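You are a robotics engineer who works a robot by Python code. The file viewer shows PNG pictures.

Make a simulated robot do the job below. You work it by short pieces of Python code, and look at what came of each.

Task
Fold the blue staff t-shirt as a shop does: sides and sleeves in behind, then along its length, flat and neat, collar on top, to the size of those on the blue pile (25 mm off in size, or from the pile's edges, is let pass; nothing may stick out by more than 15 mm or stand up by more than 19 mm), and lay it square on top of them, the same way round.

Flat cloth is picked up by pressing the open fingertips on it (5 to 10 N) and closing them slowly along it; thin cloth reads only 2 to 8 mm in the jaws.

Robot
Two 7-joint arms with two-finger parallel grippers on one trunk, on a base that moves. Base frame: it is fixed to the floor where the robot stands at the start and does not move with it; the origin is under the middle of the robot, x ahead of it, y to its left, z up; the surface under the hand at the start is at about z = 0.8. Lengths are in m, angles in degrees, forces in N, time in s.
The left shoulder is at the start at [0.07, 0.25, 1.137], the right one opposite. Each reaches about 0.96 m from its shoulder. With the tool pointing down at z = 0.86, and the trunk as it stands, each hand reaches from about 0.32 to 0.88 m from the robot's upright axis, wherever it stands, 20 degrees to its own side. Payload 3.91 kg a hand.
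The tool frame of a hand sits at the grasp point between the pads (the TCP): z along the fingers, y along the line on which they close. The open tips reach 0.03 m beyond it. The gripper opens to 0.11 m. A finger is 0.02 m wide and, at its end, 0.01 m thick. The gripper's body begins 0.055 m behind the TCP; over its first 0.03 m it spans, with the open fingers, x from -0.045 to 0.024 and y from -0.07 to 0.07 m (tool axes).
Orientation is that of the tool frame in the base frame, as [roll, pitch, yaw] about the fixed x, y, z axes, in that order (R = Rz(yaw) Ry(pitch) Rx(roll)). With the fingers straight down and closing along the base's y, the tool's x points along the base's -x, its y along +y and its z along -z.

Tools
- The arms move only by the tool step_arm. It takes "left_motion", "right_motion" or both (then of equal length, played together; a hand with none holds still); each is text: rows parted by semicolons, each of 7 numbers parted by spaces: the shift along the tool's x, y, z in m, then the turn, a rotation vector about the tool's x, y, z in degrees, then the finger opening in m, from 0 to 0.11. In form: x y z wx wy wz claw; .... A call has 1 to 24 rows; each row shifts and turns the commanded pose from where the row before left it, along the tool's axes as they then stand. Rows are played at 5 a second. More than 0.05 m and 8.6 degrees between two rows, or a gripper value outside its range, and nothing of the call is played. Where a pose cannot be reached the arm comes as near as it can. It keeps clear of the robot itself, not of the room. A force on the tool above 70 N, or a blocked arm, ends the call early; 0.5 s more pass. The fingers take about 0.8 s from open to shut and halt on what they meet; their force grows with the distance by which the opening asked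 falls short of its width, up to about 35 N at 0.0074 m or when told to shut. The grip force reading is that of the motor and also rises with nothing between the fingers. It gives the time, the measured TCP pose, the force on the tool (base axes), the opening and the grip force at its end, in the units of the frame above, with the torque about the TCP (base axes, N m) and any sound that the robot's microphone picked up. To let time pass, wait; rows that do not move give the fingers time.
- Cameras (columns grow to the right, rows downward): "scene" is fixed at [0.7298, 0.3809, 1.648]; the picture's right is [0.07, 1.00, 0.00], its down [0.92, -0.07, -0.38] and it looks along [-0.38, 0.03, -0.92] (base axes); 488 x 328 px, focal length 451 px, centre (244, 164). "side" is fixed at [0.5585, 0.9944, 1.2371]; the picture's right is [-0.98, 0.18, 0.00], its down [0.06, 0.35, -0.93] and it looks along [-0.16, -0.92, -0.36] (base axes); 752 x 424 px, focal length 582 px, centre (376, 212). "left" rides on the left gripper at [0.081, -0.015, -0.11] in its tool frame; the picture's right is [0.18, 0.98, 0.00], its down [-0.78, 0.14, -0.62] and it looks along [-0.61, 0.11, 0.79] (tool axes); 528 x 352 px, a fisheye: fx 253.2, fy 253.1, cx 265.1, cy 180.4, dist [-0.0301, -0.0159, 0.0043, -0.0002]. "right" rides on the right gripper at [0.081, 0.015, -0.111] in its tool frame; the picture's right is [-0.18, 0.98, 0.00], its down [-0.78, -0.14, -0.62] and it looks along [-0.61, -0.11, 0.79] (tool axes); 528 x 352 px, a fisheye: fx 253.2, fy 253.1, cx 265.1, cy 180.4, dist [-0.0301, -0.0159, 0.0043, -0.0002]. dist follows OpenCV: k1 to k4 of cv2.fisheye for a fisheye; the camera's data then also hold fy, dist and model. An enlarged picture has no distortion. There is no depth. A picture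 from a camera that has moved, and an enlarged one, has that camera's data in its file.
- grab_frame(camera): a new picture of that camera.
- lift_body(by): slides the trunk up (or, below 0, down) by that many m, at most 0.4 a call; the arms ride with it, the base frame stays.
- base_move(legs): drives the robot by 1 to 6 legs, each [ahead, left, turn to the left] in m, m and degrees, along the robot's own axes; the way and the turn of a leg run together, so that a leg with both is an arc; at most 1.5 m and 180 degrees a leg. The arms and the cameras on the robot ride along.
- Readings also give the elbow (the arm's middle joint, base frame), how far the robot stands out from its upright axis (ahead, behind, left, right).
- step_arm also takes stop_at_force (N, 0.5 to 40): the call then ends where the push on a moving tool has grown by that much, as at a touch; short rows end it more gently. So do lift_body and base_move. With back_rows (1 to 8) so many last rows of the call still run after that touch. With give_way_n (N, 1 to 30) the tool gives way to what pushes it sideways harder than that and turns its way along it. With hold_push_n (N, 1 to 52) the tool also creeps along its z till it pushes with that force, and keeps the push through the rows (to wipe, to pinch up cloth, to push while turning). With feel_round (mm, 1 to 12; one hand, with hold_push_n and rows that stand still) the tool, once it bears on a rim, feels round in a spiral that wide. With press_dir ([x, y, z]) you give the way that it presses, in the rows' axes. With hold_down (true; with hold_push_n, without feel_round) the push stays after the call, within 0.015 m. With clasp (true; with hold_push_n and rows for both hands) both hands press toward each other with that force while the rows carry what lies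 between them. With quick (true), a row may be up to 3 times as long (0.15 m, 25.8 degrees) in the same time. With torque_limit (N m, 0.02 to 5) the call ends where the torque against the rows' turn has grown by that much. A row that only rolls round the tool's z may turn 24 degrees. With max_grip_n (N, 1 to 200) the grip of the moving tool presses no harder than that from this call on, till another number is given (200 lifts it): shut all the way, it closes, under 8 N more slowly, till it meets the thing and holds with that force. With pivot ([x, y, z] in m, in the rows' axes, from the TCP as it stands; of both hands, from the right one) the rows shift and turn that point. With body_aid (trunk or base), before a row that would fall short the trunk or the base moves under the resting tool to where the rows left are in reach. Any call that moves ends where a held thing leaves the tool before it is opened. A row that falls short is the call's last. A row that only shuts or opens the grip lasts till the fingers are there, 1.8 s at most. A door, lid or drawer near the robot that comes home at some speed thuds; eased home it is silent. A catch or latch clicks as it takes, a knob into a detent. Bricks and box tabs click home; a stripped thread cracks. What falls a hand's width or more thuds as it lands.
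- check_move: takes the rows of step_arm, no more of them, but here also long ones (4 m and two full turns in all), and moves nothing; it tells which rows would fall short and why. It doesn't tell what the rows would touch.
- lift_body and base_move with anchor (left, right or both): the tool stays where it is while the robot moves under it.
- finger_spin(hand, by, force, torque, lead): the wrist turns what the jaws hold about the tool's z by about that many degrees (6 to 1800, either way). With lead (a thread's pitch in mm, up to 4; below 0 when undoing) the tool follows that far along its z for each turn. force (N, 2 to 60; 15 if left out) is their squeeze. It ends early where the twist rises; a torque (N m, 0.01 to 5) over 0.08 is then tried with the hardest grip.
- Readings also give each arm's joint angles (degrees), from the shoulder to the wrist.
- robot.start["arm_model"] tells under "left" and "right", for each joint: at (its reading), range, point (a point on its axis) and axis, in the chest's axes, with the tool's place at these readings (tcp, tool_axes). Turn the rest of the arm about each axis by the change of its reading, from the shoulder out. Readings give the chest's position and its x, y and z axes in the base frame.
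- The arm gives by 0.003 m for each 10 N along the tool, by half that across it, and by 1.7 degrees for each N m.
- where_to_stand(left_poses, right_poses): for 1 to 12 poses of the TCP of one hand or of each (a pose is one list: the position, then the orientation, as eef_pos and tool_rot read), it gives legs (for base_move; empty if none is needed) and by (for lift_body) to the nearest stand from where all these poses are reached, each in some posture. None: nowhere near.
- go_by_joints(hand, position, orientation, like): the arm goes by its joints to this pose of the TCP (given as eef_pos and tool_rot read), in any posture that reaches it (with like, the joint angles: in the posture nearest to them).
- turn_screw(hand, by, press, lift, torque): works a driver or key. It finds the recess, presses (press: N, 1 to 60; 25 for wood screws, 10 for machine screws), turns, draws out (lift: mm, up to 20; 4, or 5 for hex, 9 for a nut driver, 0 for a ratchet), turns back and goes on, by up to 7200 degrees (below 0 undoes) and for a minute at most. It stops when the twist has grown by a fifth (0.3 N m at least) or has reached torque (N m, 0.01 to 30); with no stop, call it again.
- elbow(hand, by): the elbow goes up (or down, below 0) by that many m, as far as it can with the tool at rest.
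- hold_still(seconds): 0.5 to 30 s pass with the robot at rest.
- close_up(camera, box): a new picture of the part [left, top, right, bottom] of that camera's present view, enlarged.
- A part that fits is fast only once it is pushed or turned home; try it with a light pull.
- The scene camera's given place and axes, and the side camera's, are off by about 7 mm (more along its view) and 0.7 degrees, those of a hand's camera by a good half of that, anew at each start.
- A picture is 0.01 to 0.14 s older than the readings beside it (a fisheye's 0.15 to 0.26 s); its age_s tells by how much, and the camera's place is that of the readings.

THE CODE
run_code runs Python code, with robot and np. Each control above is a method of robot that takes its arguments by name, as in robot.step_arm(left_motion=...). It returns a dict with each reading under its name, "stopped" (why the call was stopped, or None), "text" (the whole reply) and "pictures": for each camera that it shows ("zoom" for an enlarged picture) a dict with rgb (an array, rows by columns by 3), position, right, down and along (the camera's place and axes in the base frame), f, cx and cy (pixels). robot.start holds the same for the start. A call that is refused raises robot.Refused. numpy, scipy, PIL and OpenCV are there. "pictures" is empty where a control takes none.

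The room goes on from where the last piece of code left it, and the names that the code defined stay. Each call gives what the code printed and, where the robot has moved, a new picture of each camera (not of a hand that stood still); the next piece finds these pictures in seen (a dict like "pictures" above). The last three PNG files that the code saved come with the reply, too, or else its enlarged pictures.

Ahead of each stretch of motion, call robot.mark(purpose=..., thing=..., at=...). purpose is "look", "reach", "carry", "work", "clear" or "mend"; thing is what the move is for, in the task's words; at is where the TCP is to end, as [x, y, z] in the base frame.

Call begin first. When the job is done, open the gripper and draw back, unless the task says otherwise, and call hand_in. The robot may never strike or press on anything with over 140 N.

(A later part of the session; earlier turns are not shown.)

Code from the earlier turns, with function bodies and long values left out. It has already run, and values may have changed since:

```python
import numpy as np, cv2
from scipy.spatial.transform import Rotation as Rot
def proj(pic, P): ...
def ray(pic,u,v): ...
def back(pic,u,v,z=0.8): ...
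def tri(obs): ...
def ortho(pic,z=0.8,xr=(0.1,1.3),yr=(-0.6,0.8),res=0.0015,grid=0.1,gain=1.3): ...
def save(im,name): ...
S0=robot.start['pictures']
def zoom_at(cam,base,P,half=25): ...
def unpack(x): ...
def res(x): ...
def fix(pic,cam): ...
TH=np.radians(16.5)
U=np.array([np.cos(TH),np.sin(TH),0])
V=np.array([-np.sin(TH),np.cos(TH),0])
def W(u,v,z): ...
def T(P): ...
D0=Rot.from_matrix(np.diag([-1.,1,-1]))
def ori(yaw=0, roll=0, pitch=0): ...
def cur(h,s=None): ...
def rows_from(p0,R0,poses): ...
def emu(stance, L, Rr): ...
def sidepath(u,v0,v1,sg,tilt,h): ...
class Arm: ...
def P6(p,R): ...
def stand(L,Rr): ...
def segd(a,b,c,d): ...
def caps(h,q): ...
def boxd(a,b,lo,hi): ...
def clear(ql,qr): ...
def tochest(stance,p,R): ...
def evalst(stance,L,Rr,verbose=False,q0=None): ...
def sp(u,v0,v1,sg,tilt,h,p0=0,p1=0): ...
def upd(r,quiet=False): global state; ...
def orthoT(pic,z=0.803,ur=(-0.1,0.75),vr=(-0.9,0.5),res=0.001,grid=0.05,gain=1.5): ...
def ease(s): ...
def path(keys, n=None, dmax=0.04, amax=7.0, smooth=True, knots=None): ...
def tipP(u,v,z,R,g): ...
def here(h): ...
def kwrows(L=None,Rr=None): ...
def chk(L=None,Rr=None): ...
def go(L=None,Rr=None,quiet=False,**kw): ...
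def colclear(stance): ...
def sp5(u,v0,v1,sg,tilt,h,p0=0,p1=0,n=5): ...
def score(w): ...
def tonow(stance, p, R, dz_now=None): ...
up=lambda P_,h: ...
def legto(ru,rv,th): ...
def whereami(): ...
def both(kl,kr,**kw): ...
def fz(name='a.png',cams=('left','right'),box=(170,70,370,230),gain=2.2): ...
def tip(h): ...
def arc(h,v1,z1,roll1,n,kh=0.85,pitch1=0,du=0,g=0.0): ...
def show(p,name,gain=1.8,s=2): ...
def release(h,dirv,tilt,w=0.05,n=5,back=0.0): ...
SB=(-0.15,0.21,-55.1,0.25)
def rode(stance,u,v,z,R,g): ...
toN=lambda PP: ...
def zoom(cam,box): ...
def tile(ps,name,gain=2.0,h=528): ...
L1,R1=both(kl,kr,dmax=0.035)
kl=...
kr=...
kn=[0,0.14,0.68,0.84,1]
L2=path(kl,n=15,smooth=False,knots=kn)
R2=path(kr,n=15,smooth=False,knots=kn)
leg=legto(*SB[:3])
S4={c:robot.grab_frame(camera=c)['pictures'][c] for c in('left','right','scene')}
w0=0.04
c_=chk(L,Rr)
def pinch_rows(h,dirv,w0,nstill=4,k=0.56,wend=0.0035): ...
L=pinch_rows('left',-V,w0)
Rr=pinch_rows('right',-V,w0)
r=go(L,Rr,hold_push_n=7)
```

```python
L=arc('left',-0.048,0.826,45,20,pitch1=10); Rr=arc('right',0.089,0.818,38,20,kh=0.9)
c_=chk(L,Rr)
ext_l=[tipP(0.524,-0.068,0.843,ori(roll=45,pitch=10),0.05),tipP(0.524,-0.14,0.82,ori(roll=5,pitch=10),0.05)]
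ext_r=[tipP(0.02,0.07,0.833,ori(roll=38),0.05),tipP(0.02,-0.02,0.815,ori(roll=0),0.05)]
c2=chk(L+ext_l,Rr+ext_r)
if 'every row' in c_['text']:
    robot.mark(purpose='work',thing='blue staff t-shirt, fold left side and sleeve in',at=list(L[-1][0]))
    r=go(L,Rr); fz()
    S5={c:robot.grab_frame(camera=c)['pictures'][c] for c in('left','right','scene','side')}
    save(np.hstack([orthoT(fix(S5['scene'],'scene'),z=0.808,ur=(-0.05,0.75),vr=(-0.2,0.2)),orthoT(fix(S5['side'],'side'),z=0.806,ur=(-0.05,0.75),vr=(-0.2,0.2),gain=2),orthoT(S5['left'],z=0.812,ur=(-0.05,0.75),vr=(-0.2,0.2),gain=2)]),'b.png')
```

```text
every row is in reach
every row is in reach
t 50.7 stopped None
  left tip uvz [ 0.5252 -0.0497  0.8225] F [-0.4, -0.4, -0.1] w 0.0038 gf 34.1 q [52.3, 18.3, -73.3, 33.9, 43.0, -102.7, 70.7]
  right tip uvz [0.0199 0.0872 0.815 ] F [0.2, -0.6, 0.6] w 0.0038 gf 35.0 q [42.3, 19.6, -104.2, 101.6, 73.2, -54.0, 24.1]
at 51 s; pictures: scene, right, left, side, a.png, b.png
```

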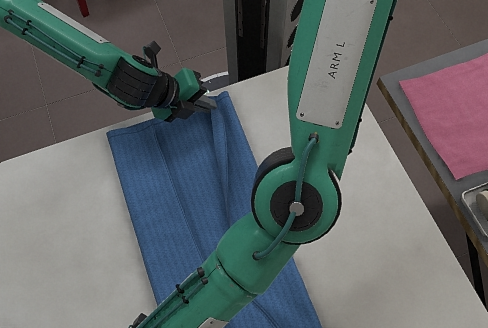

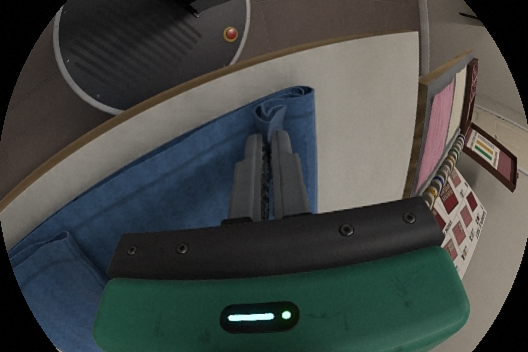

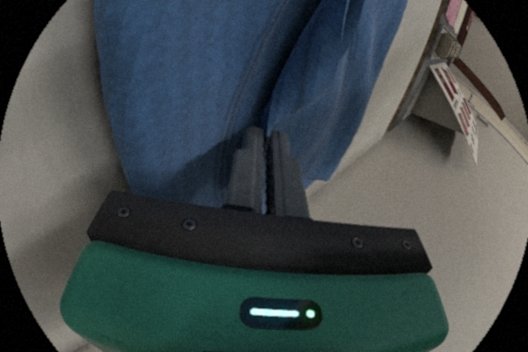

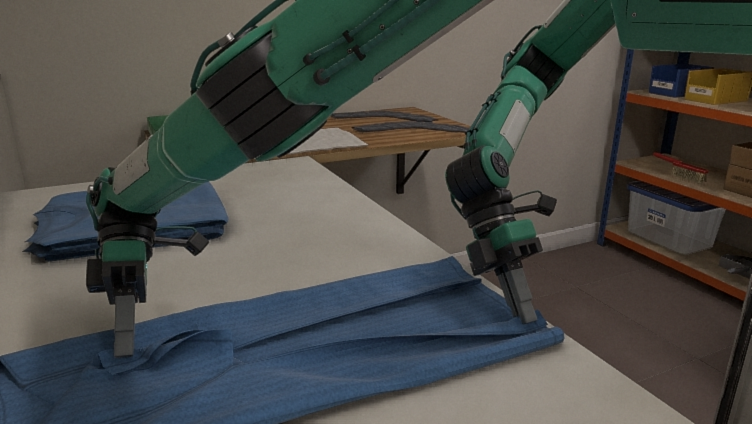

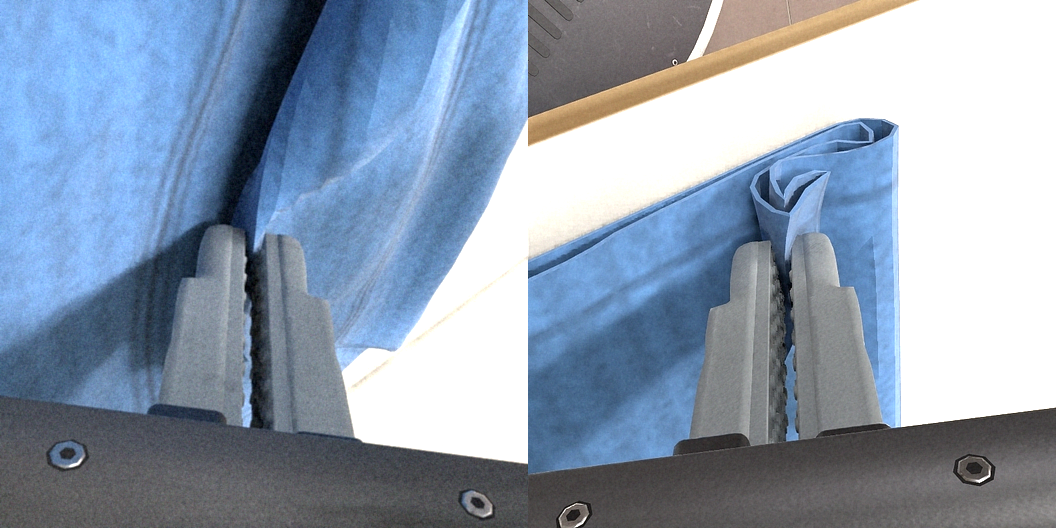

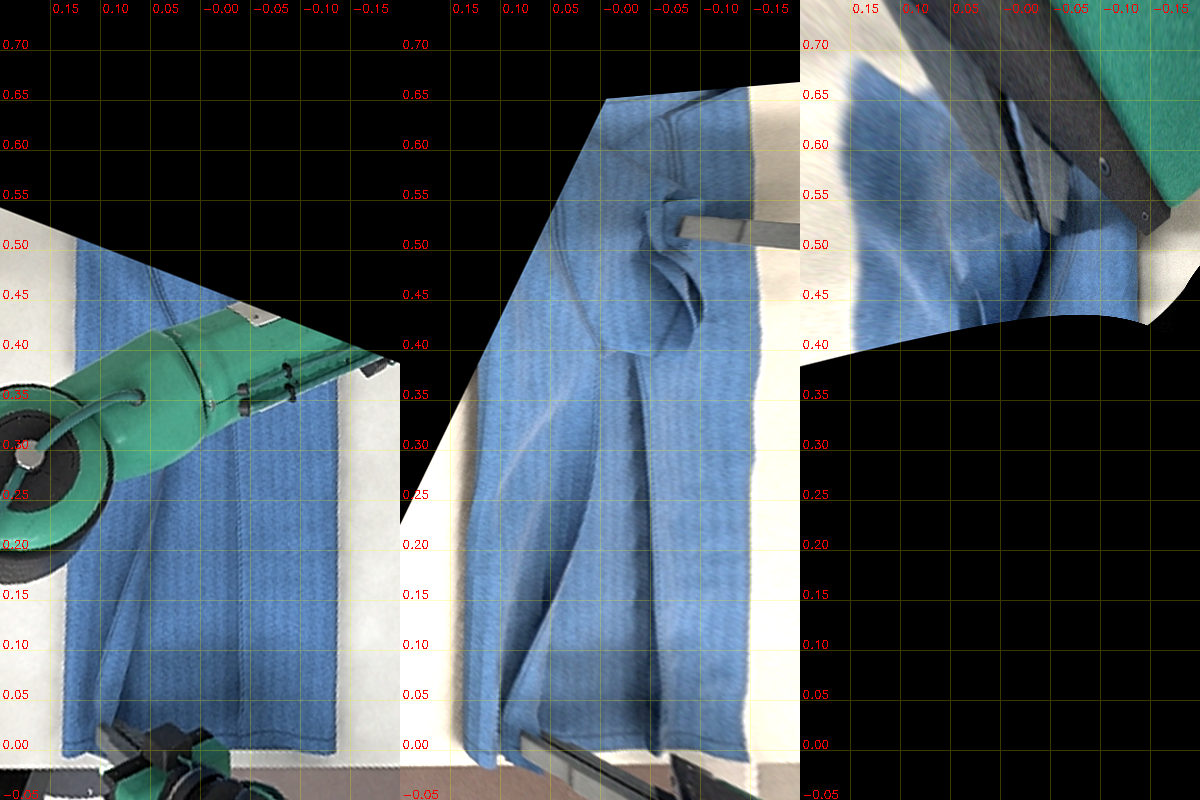

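```python
def fingP(u,v,z,R,w,side):  # pose that puts the inner face's tip of one finger (tool y side) at a point
    return (W(u,v,z)-R.apply([0,side*w/2,0.03]),R,w)
L1=release('left',-V,45,back=0.008); R1=release('right',-V,38,back=0.0)
kl=[L1[-1],fingP(0.524,-0.048,0.835,ori(roll=14,pitch=10),0.05,1),fingP(0.524,-0.06,0.821,ori(roll=-12,pitch=10),0.05,1),fingP(0.526,-0.118,0.820,ori(roll=-18,pitch=10),0.05,1),fingP(0.515,-0.135,0.87,ori(roll=-10,pitch=8),0.05,1)]
kr=[R1[-1],fingP(0.018,0.082,0.827,ori(roll=10),0.05,1),fingP(0.016,0.07,0.8135,ori(roll=-16),0.05,1),fingP(0.016,0.012,0.811,ori(roll=-21),0.05,1),fingP(0.02,-0.005,0.86,ori(roll=-12),0.05,1)]
kn=[0,0.26,0.5,0.8,1]
L=L1+path(kl,n=18,smooth=False,knots=kn); Rr=R1+path(kr,n=18,smooth=False,knots=kn)
for a_,b_ in zip(L[4:],Rr[4:]):
    print([np.round(T(x[0]+x[1].apply([0,s*x[2]/2,0.03]))[1:],3).tolist() for x in(a_,b_) for s in(1,-1)])
c_=chk(L,Rr)
```

```text
[[-0.042, 0.858], [-0.077, 0.822], [0.087, 0.846], [0.048, 0.815]]
[[-0.042, 0.853], [-0.081, 0.822], [0.087, 0.842], [0.045, 0.815]]
[[-0.043, 0.848], [-0.086, 0.821], [0.086, 0.837], [0.041, 0.815]]
[[-0.045, 0.843], [-0.09, 0.821], [0.085, 0.833], [0.038, 0.816]]
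[[-0.046, 0.838], [-0.094, 0.822], [0.083, 0.83], [0.035, 0.817]]
[[-0.049, 0.834], [-0.098, 0.823], [0.081, 0.826], [0.032, 0.819]]
[[-0.051, 0.83], [-0.101, 0.825], [0.079, 0.822], [0.029, 0.82]]
[[-0.054, 0.826], [-0.104, 0.826], [0.076, 0.819], [0.027, 0.822]]
[[-0.057, 0.823], [-0.106, 0.829], [0.073, 0.816], [0.024, 0.825]]
[[-0.06, 0.821], [-0.109, 0.831], [0.07, 0.814], [0.022, 0.827]]
[[-0.064, 0.821], [-0.113, 0.832], [0.066, 0.813], [0.018, 0.827]]
[[-0.075, 0.82], [-0.123, 0.833], [0.055, 0.812], [0.008, 0.828]]
[[-0.088, 0.82], [-0.136, 0.833], [0.042, 0.812], [-0.005, 0.828]]
[[-0.102, 0.82], [-0.15, 0.834], [0.028, 0.811], [-0.019, 0.828]]
[[-0.114, 0.82], [-0.162, 0.835], [0.016, 0.811], [-0.031, 0.829]]
[[-0.122, 0.822], [-0.169, 0.837], [0.009, 0.813], [-0.039, 0.83]]
[[-0.127, 0.834], [-0.175, 0.846], [0.003, 0.824], [-0.045, 0.839]]
[[-0.131, 0.851], [-0.18, 0.861], [-0.001, 0.841], [-0.05, 0.853]]
[[-0.135, 0.87], [-0.184, 0.879], [-0.005, 0.86], [-0.054, 0.87]]
every row is in reach
at 55 s; pictures: scene, side
```

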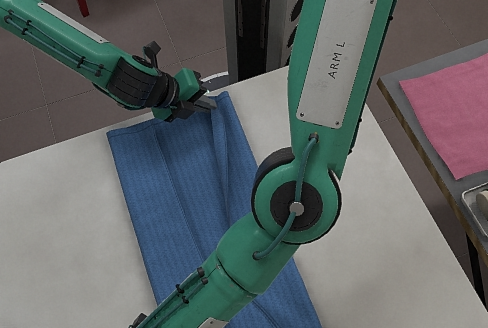

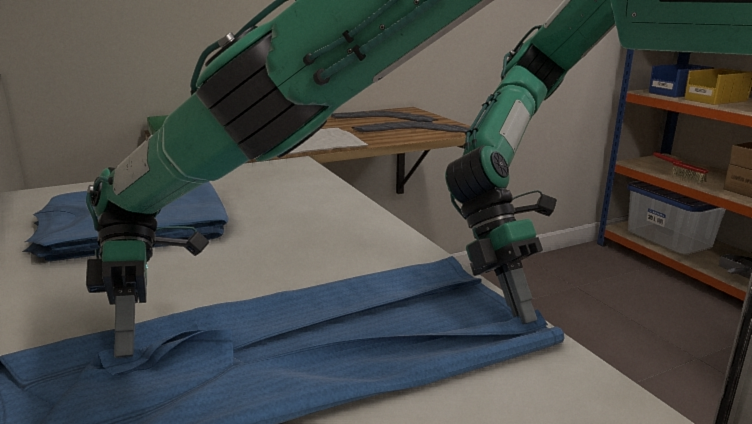

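```python
robot.mark(purpose='clear',thing='blue staff t-shirt, left side',at=list(L1[-1][0]))
go(L1,R1); fz(box=(150,50,390,240))
```

```text
t 56.3 stopped None
  left tip uvz [ 0.5255 -0.0594  0.8399] F [-0.3, 0.0, -0.2] w 0.0497 gf 0.1 q [53.4, 18.8, -72.8, 35.8, 43.0, -104.8, 70.9]
  right tip uvz [0.0197 0.0675 0.8307] F [-0.2, -0.8, 0.3] w 0.0497 gf 0.0 q [44.1, 21.5, -103.1, 103.4, 75.4, -55.4, 23.2]
at 56 s; pictures: scene, right, left, side, a.png
```

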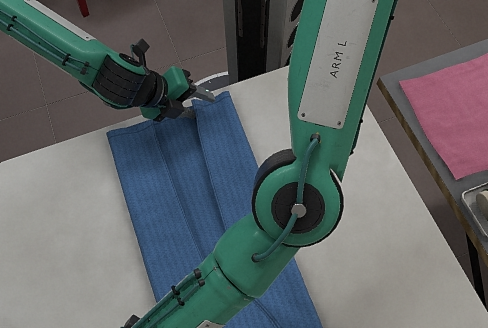

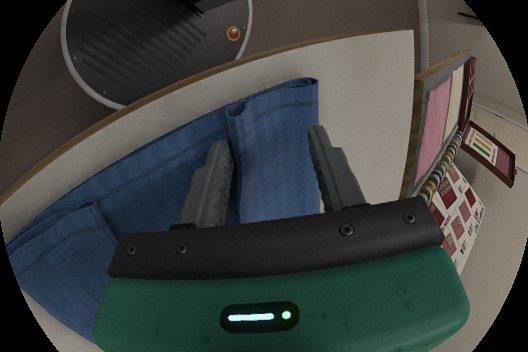

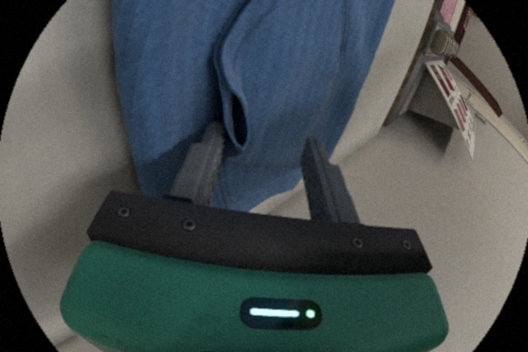

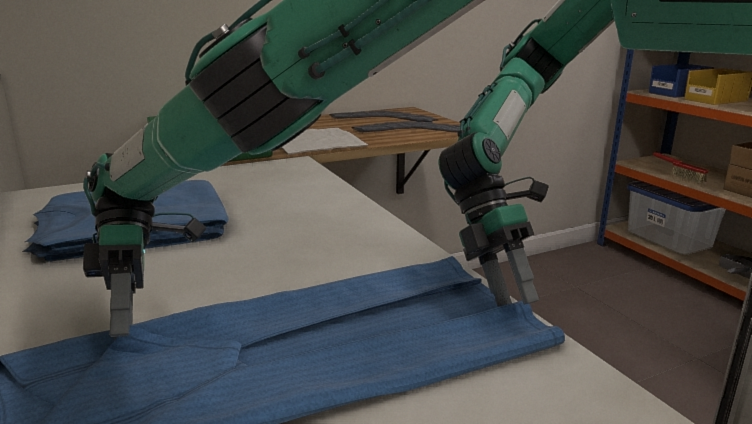

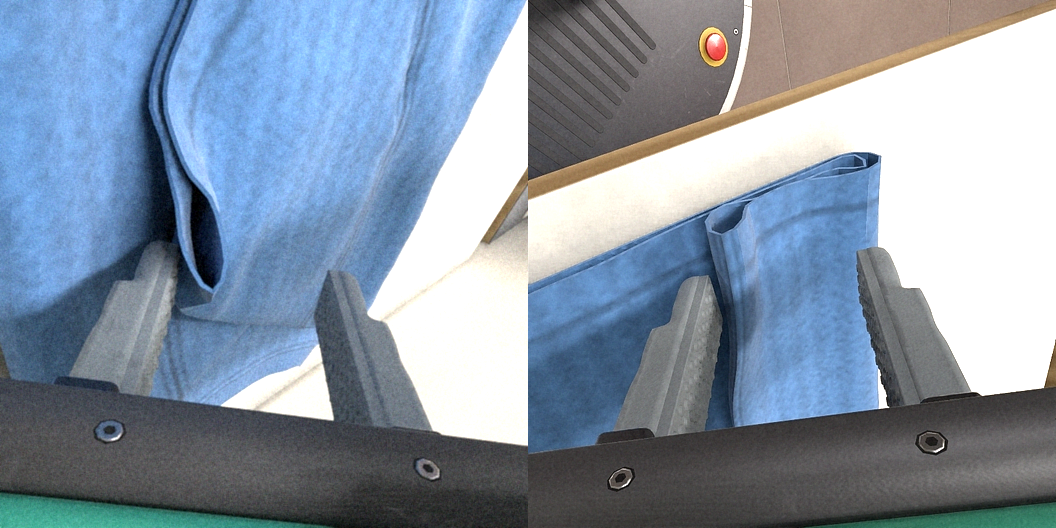

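```python
robot.mark(purpose='work',thing='blue staff t-shirt, smooth the left flap',at=list(L[-1][0]))
go(L[5:],Rr[5:])
tile([zoom('side',(40,300,260,424)),zoom('side',(400,250,580,370))],'a.png',2.2,h=420)
fz('b.png',box=(150,30,430,240))
```

```text
t 60.4 stopped None
  left tip uvz [ 0.5153 -0.159   0.8752] F [-0.5, -0.1, 0.1] w 0.0497 gf 0.1 q [43.1, 38.7, -56.6, 75.3, 48.8, -70.7, 86.4]
  right tip uvz [ 0.0207 -0.0291  0.8655] F [-0.2, 0.0, -0.2] w 0.0497 gf 0.1 q [54.6, 11.3, -113.6, 114.8, 39.0, -91.9, 59.9]
at 60 s; pictures: scene, right, left, side, a.png, b.png
```

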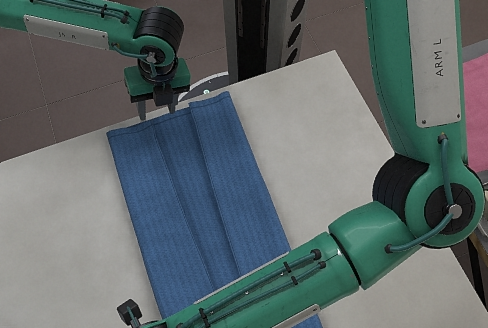

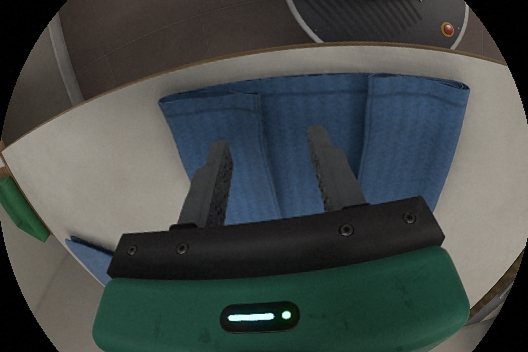

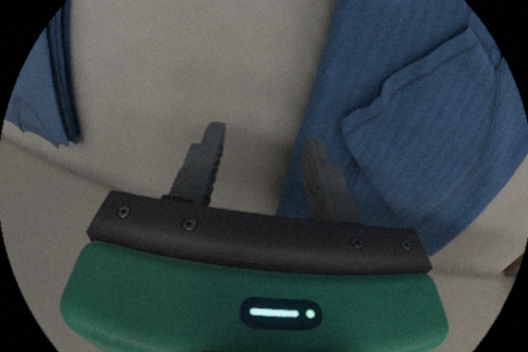

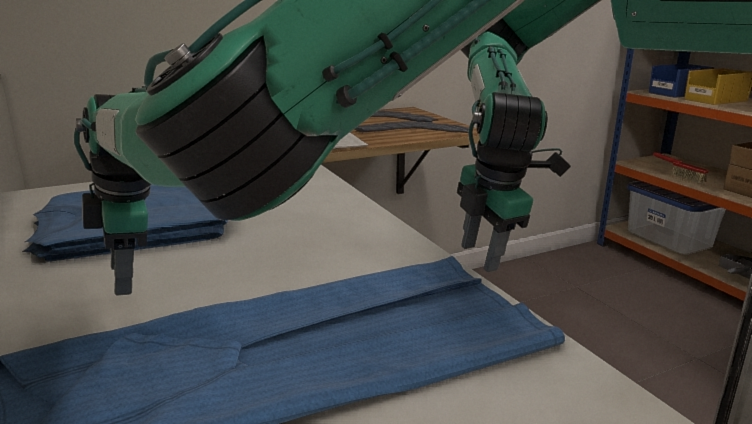

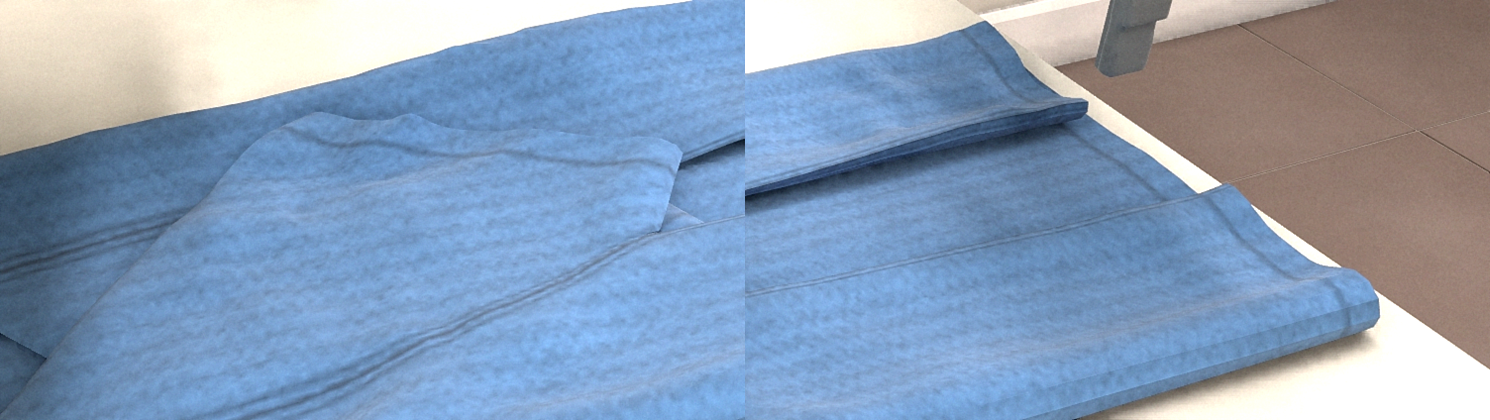

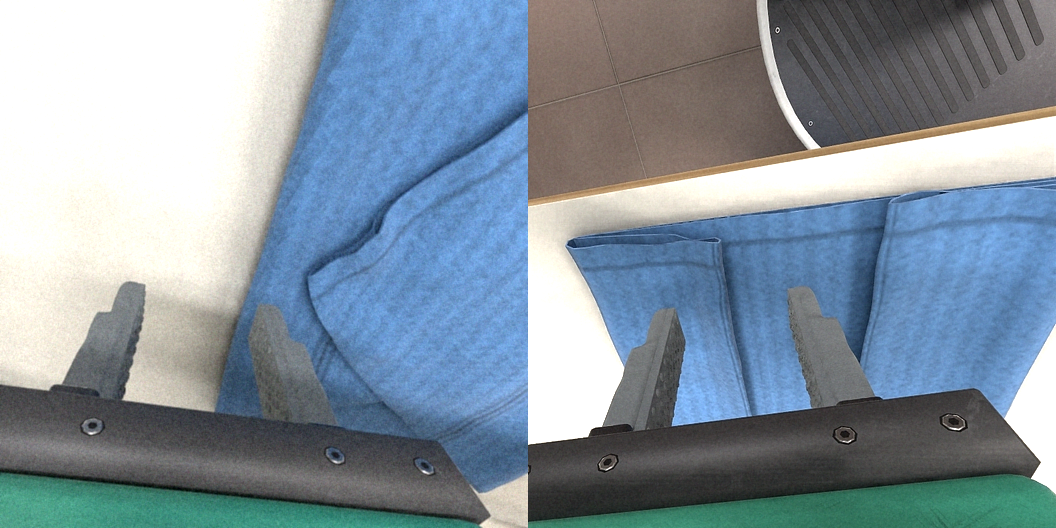

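```python
def ori2(yaw=0,pitch=0,roll=0): # pitch>0: fingers point to the wall; roll>0: fingers point to the left; both in table axes
    return Rot.from_euler('z',TH)*Rot.from_euler('x',roll,degrees=True)*Rot.from_euler('y',-pitch,degrees=True)*Rot.from_euler('z',yaw,degrees=True)*D0
S6={c:robot.grab_frame(camera=c)['pictures'][c] for c in('left','right','scene','side')}
save(np.hstack([orthoT(fix(S6['scene'],'scene'),z=0.808,ur=(-0.05,0.75),vr=(-0.2,0.2)),orthoT(S6['right'],z=0.807,ur=(-0.05,0.75),vr=(-0.2,0.2),gain=2),orthoT(S6['left'],z=0.81,ur=(-0.05,0.75),vr=(-0.2,0.2),gain=2)]),'b.png')
def multi(steps):
    # steps: list of (stance,[left poses],[right poses]); checked in one chain from the present posture
    LL=[];RR=[]
    for st,l,r_ in steps:
        LL+=[(*tonow(st,p,R),g) for p,R,g in l]; RR+=[(*tonow(st,p,R),g) for p,R,g in r_]
    return robot.check_move(**kwrows(LL,RR))['text']
def pair(u,z,pitch=0,hv=0.087,vc=-0.004,g=0.0,yaw=90):
    return tipP(u,vc+hv,z,ori2(-yaw,pitch),g),tipP(u,vc-hv,z,ori2(yaw,pitch),g)
def pairs(lst,**kw):
    P_=[pair(*x,**kw) for x in lst]; return [x[0] for x in P_],[x[1] for x in P_]
for dz in(0.1,0.15,0.25):
    C1=(-0.42,-0.004,0,dz); C2=(-0.17,-0.004,0,dz)
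    print(dz,multi([((-0.42,-0.004,0,0.25),*pairs([(0.03,1.0)])),(C1,*pairs([(0.03,0.86),(0.03,0.80),(-0.03,0.88),(-0.085,0.95),(-0.03,1.03)])),(C2,*pairs([(0.3,0.99,-15),(0.38,0.9,-30),(0.41,0.83,-42),(0.43,0.85,-42),(0.44,0.84,0),(0.51,0.84,18)]))])[:400])
```

```text
0.1 every row is in reach
0.15 every row is in reach
0.25 left hand would fall short: row 9, 10 (row 9: the arm is stretched; short by 0.008 m and 1.0 degrees; another posture of the arm reaches the last pose; with body_aid the robot looks for a place from which the rows are in reach)
right hand would fall short: row 9, 10 (row 9: the arm is stretched; short by 0.008 m and 1.0 degrees; another posture of the arm reaches the last pose; with body_aid the r
at 60 s; pictures: scene, side, b.png
```

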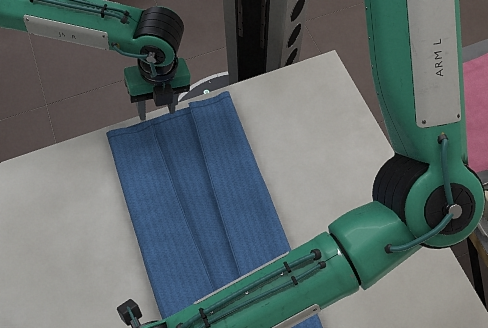

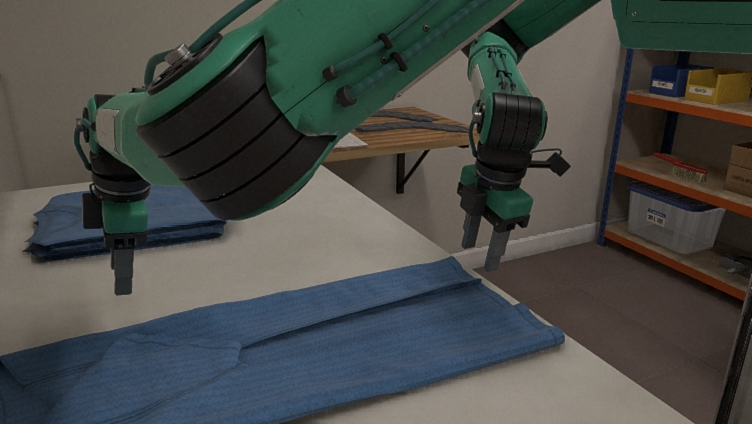

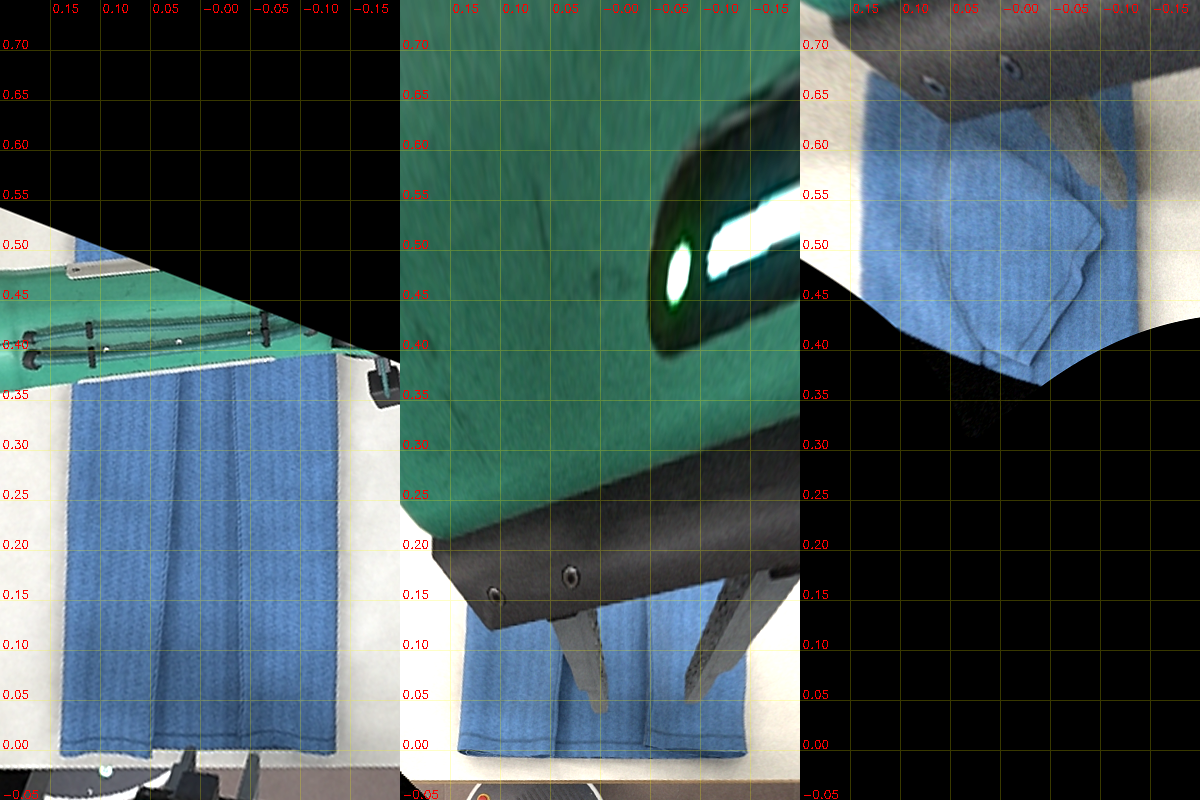

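```python
def spinpair(cu,cv,ang,z,r=0.095,g=0.11):
    # ang=0: left hand on the left; ang<0: left hand farther from the robot
    a=np.radians(ang); d=np.array([-np.sin(a),np.cos(a)])*r
    return tipP(cu+d[0],cv+d[1],z,ori2(-90+ang),g),tipP(cu-d[0],cv-d[1],z,ori2(90+ang),g)
def spins(lst,**kw):
    P_=[spinpair(*x,**kw) for x in lst]; return [x[0] for x in P_],[x[1] for x in P_]
for dz in(0.1,0.15,0.2):
    st0=((-0.42,-0.004,0,0.25),*pairs([(0.03,1.0)]))
    for ru in(-0.17,-0.25,-0.3):
        C2=(ru,-0.004,0,dz)
        t_=multi([st0,(C2,*spins([(0.33,0,0,0.86),(0.32,0,-45,0.86),(0.31,0,-90,0.81),(0.31,0,-60,0.81),(0.3,0,-30,0.81),(0.28,0,0,0.81),(0.27,0,30,0.81),(0.25,0,60,0.81),(0.23,0,90,0.81),(0.16,0,90,0.81),(0.095,0,90,0.81)]))])
        print(dz,ru,t_[:230])
    C3=(-0.56,-0.004,0,dz); C4=(-0.14,-0.567,-1.7,dz)
    print('edge',multi([st0,(C3,*pairs([(-0.1,0.9,45),(-0.1,0.81,90),(-0.035,0.808,90),(0,0.9,70),(0.05,1.05,30),(0.08,1.2,0)],hv=0.105))])[:300])
    print('pile',multi([st0,(C4,*pairs([(0.3,1.2,0),(0.35,1.1,0),(0.5,1.0,0),(0.6,0.85,0),(0.65,0.85,20)],hv=0.105,vc=-0.567))])[:300])
```

```text
0.1 -0.17 left hand would fall short: row 12 (row 12: the arm would meet the robot's body; short by 0.026 m and 0.0 degrees; the last pose is in reach with the trunk moved by 0.05 m; with body_aid the robot looks for a place from which the 
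0.1 -0.25 every row is in reach
0.1 -0.3 every row is in reach
edge every row is in reach
pile every row is in reach
0.15 -0.17 every row is in reach
0.15 -0.25 every row is in reach
0.15 -0.3 every row is in reach
edge every row is in reach
pile every row is in reach
0.2 -0.17 every row is in reach
0.2 -0.25 every row is in reach
0.2 -0.3 every row is in reach
edge every row is in reach
pile every row is in reach
at 60 s; pictures: scene, side
```

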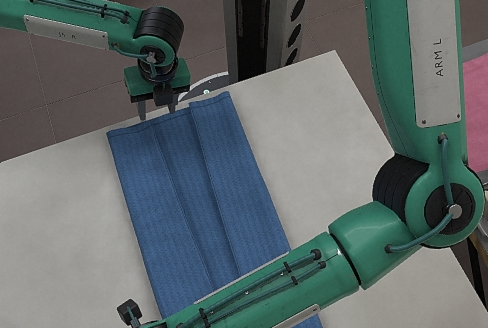

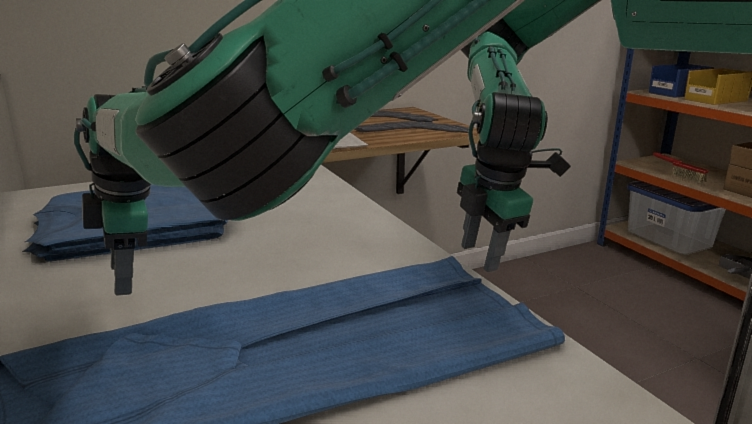

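```python
C1=(-0.42,-0.004,0,0.25); w0=0.045
a_,b_=pair(0.03,0.97,g=w0)
kl=[here('left'),(*tonow(C1,a_[0],a_[1]),w0)]; kr=[here('right'),(*tonow(C1,b_[0],b_[1]),w0)]
L=path(kl,n=22); Rr=path(kr,n=22)
print(max(np.degrees((x[1].inv()*y[1]).magnitude()) for x,y in zip(L,L[1:])))
c_=chk(L,Rr)
if 'every row' in c_['text']:
    robot.mark(purpose='reach',thing='blue staff t-shirt, hem',at=list(W(0.03,0.083,0.83)))
    go(L,Rr)
    leg=legto(*C1[:3]); print(leg)
    r=upd(robot.base_move(legs=[leg])); print(whereami())
    r=upd(robot.lift_body(by=-0.09)); print(whereami())
```

```text
8.470687199719292
every row is in reach
t 65.8 stopped None
  left tip uvz [ 0.1816 -0.1118  0.9694] F [-0.1, 0.0, 0.1] w 0.0467 gf 0.0 q [58.5, 32.5, -85.4, 114.1, 60.4, -89.0, -9.4]
  right tip uvz [ 0.0383 -0.2101  0.97  ] F [-0.2, 0.0, 0.0] w 0.0467 gf 0.1 q [77.7, 31.0, -107.5, 114.1, 69.8, -73.2, -2.3]
[-0.15043791744465082, -0.3307543678134097, 55.5]
t 69.1 stopped None
  left tip uvz [0.0291 0.076  0.9696] F [-0.1, -0.1, -0.1] w 0.0467 gf 0.0 q [58.5, 32.5, -85.4, 114.1, 60.4, -89.0, -9.4]
  right tip uvz [ 0.0274 -0.0971  0.9698] F [0.0, -0.1, 0.2] w 0.0467 gf 0.0 q [77.7, 31.0, -107.5, 114.1, 69.8, -73.2, -2.2]
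(array([-0.4189, -0.0038]), np.float64(-0.3), 0.25)
t 70.8 stopped None
  left tip uvz [0.0288 0.0766 0.8805] F [0.0, 0.2, 0.1] w 0.0467 gf 0.0 q [58.4, 32.5, -85.2, 114.1, 60.4, -89.1, -9.4]
  right tip uvz [ 0.0274 -0.0967  0.88  ] F [0.0, 0.0, 0.1] w 0.0467 gf 0.2 q [77.6, 31.0, -107.5, 114.1, 69.7, -73.2, -2.2]
(array([-0.4188, -0.0039]), np.float64(-0.3), 0.16)
at 71 s; pictures: scene, right, left, side
```

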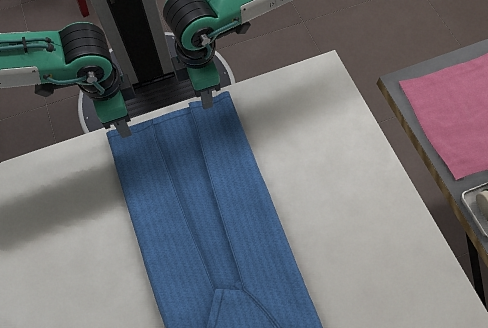

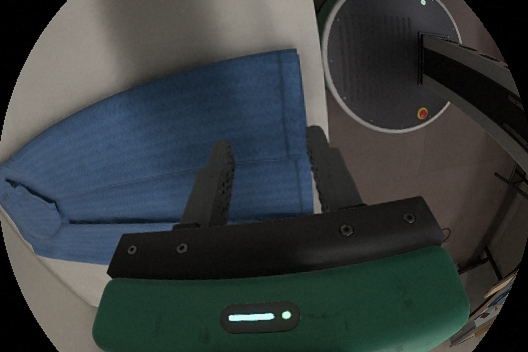

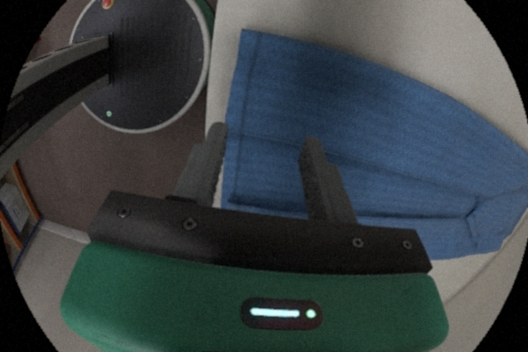

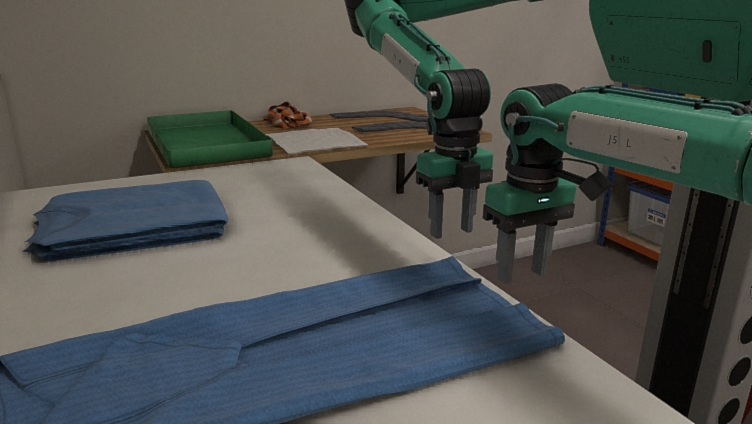

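```python
S7=dict(seen)
save(np.hstack([orthoT(S7[c],z=0.807,ur=(-0.06,0.75),vr=(-0.2,0.2),res=0.001,gain=2) for c in('left','right')]+[orthoT(fix(S7['scene'],'scene'),z=0.808,ur=(-0.06,0.75),vr=(-0.2,0.2))]),'a.png')
save(np.hstack([orthoT(S7[c],z=0.807,ur=(-0.05,0.1),vr=(-0.17,0.17),res=0.0005,gain=2,grid=0.025) for c in('left','right')]),'b.png')
tile([zoom('left',(0,0,528,352)),zoom('right',(0,0,528,352))],'c.png',1.8,h=700)
```

```text
at 71 s; pictures: a.png, b.png, c.png
```

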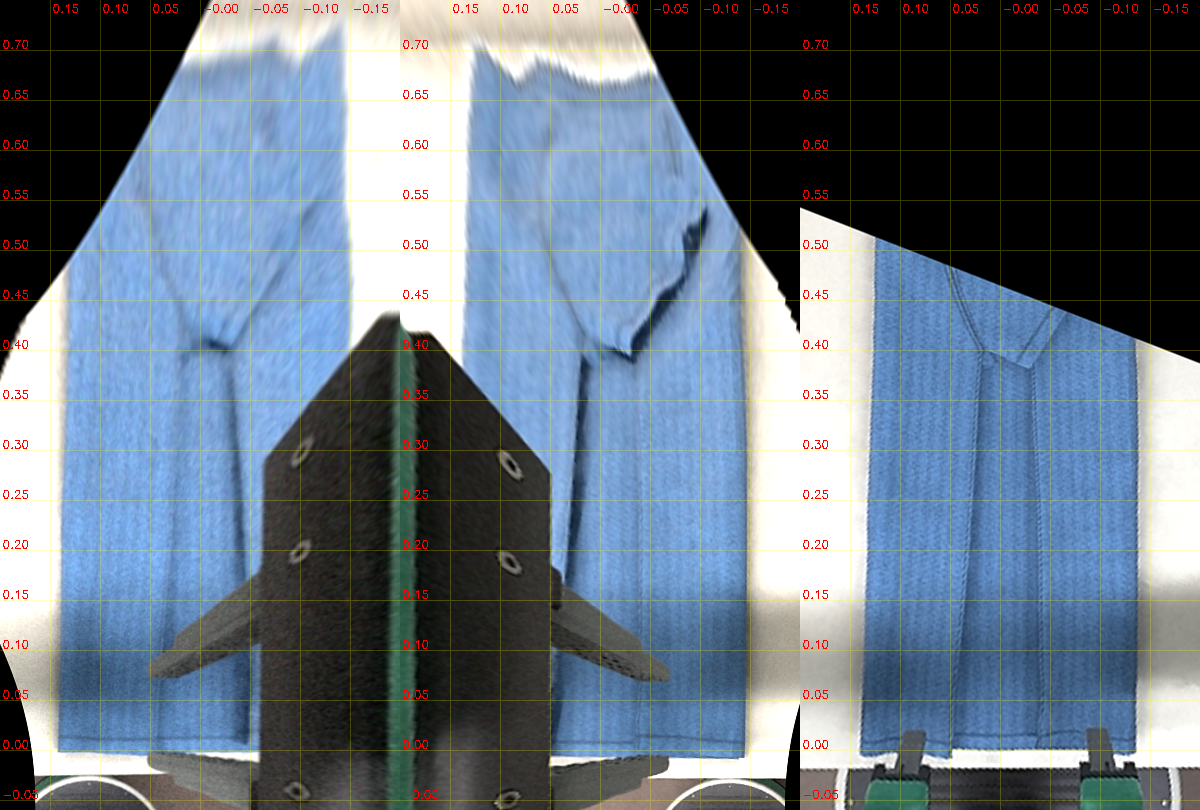

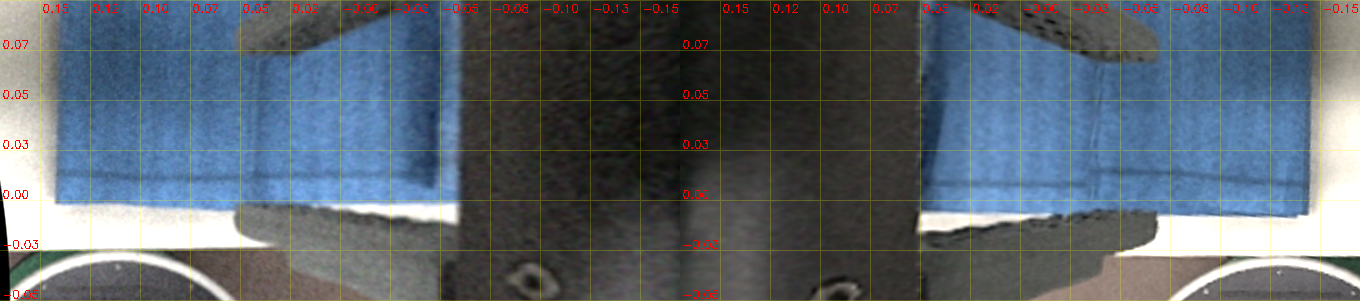

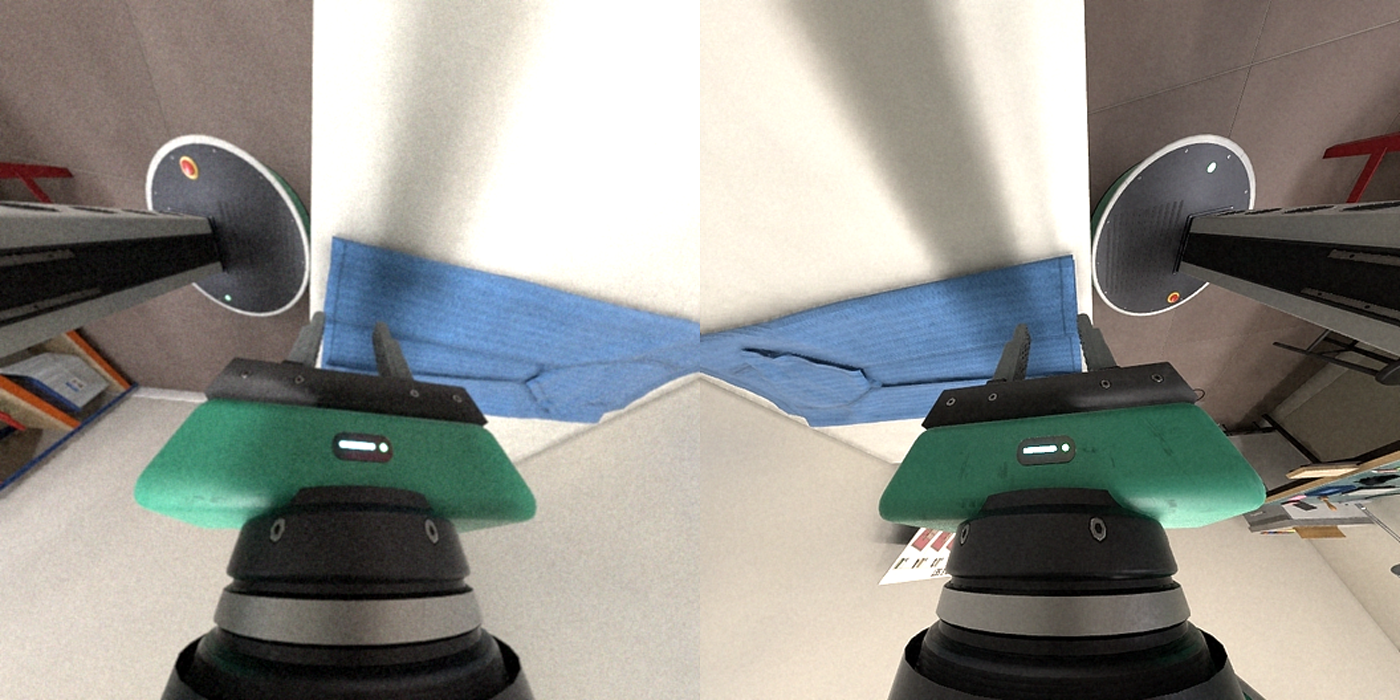

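```python
pl=zoom('left',(0,0,528,352)); pr=zoom('right',(0,0,528,352))
print('stool feet',np.round(T(back(pl,72*528/700,175*528/700,0)),2),np.round(T(back(pr,(1325-700)*528/700,155*528/700,0)),2))
L,Rr=both([here('left'),tipP(0.0295,0.085,0.817,ori2(-90),w0)],[here('right'),tipP(0.0265,-0.088,0.817,ori2(90),w0)],dmax=0.018)
print(len(L)); go(L,Rr)
L=pinch_rows('left',U,w0,nstill=5,k=0.53,wend=0.006); Rr=pinch_rows('right',U,w0,nstill=5,k=0.53,wend=0.006)
r=go(L,Rr,hold_push_n=8); fz(box=(170,20,370,230))
tile([zoom('side',(400,250,580,370))],'b.png',2.2,h=600)
```

```text
stool feet [-1.19  0.11  0.  ] [-1.14 -0.18  0.  ]
5
t 72.2 stopped None
  left tip uvz [0.0299 0.0853 0.816 ] F [-0.7, 0.0, 0.1] w 0.0467 gf 0.0 q [53.7, 32.5, -87.9, 108.5, 55.2, -83.2, -12.1]
  right tip uvz [ 0.0261 -0.0878  0.8168] F [0.0, 0.1, 0.0] w 0.0467 gf 0.0 q [71.6, 28.1, -109.6, 107.9, 64.3, -69.5, -2.5]
t 75.7 stopped None
  left tip uvz [0.0488 0.0844 0.8046] F [-2.3, -1.3, 7.2] w 0.0078 gf 24.8 q [53.7, 31.5, -87.5, 104.2, 55.7, -81.4, -15.3]
  right tip uvz [ 0.0464 -0.0873  0.805 ] F [-2.3, -1.1, 9.2] w 0.0041 gf 13.1 q [70.9, 27.1, -109.1, 103.2, 65.6, -68.1, -6.6]
at 76 s; pictures: scene, right, left, side, a.png, b.png
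```

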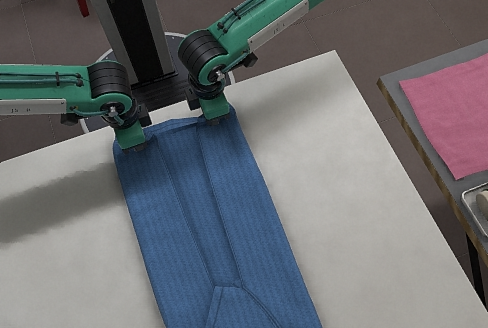

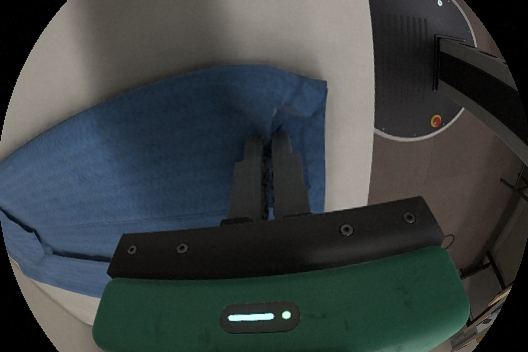

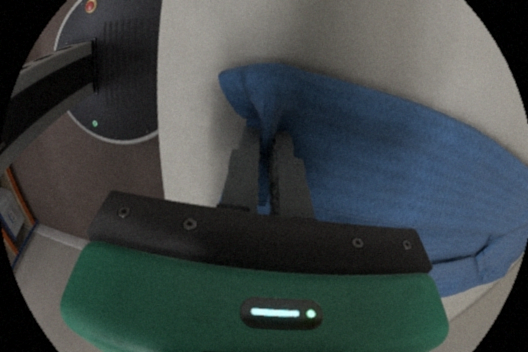

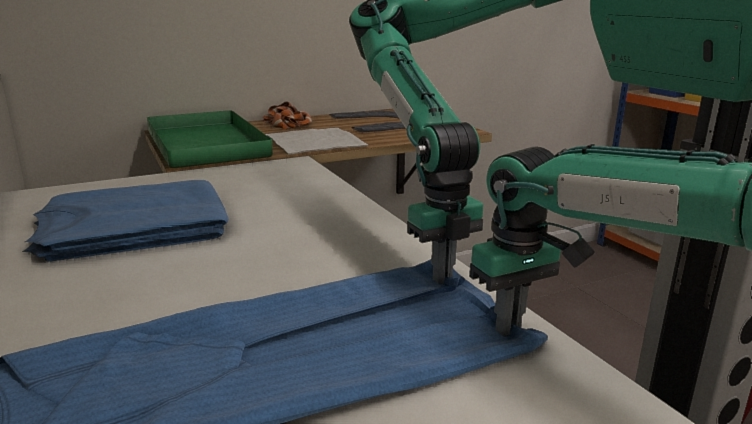

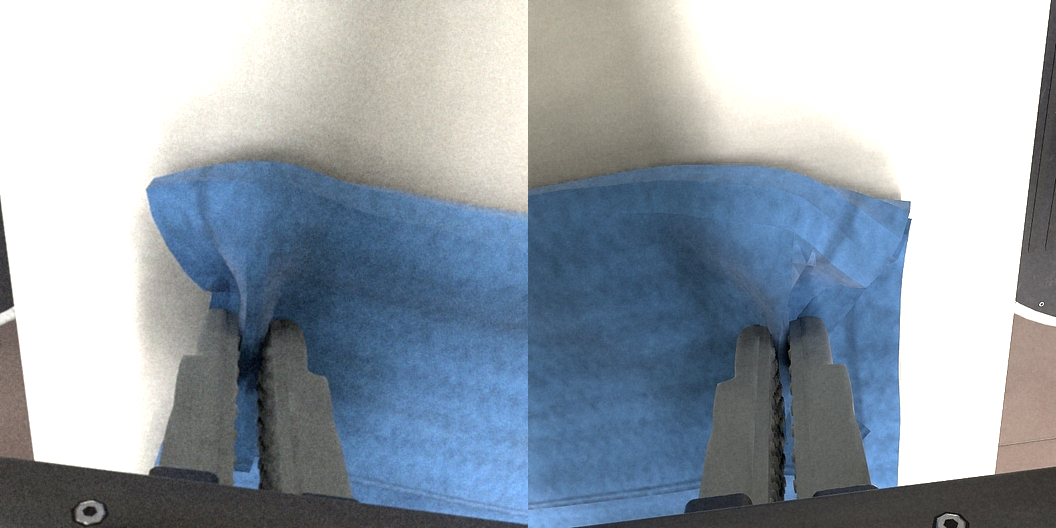

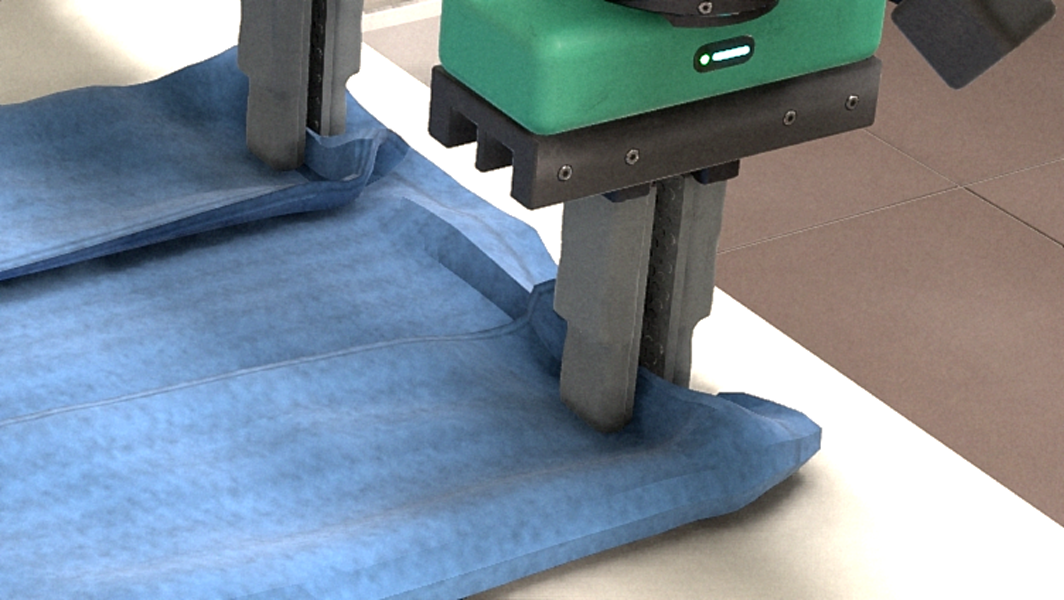

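```python
robot.mark(purpose='mend',thing='blue staff t-shirt, hem (grip the body layer too)',at=list(W(0.025,-0.088,0.84)))
Rr=[fingP(0.049,-0.088,z,ori2(90),w,-1) for z,w in((0.808,0.006),(0.811,0.018),(0.813,0.032),(0.813,0.046),(0.813,0.054))]
print([np.round(T(x[0]),3) for x in Rr])
go(Rr=Rr)
tile([zoom('right',(180,30,380,230)),zoom('side',(400,250,520,330))],'a.png',2.4)
g_=robot.grab_frame(camera='right')['pictures']['right']
save(orthoT(zoom('right',(180,30,380,230)),z=0.805,ur=(-0.04,0.09),vr=(-0.17,-0.02),res=0.0002,gain=2.4,grid=0.01),'b.png')
```

```text
[array([ 0.046, -0.088,  0.838]), array([ 0.04 , -0.088,  0.841]), array([ 0.033, -0.088,  0.843]), array([ 0.026, -0.088,  0.843]), array([ 0.022, -0.088,  0.843])]
t 77.4 stopped None
  left tip uvz [0.0493 0.0844 0.8046] F [-2.1, -0.9, 7.9] w 0.0078 gf 24.7 q [53.7, 31.5, -87.5, 104.3, 55.6, -81.5, -15.3]
  right tip uvz [ 0.0224 -0.0883  0.8099] F [0.4, 0.2, -0.2] w 0.0537 gf 0.0 q [70.5, 28.2, -109.5, 107.9, 62.8, -69.4, -2.2]
at 77 s; pictures: scene, right, side, a.png, b.png
```

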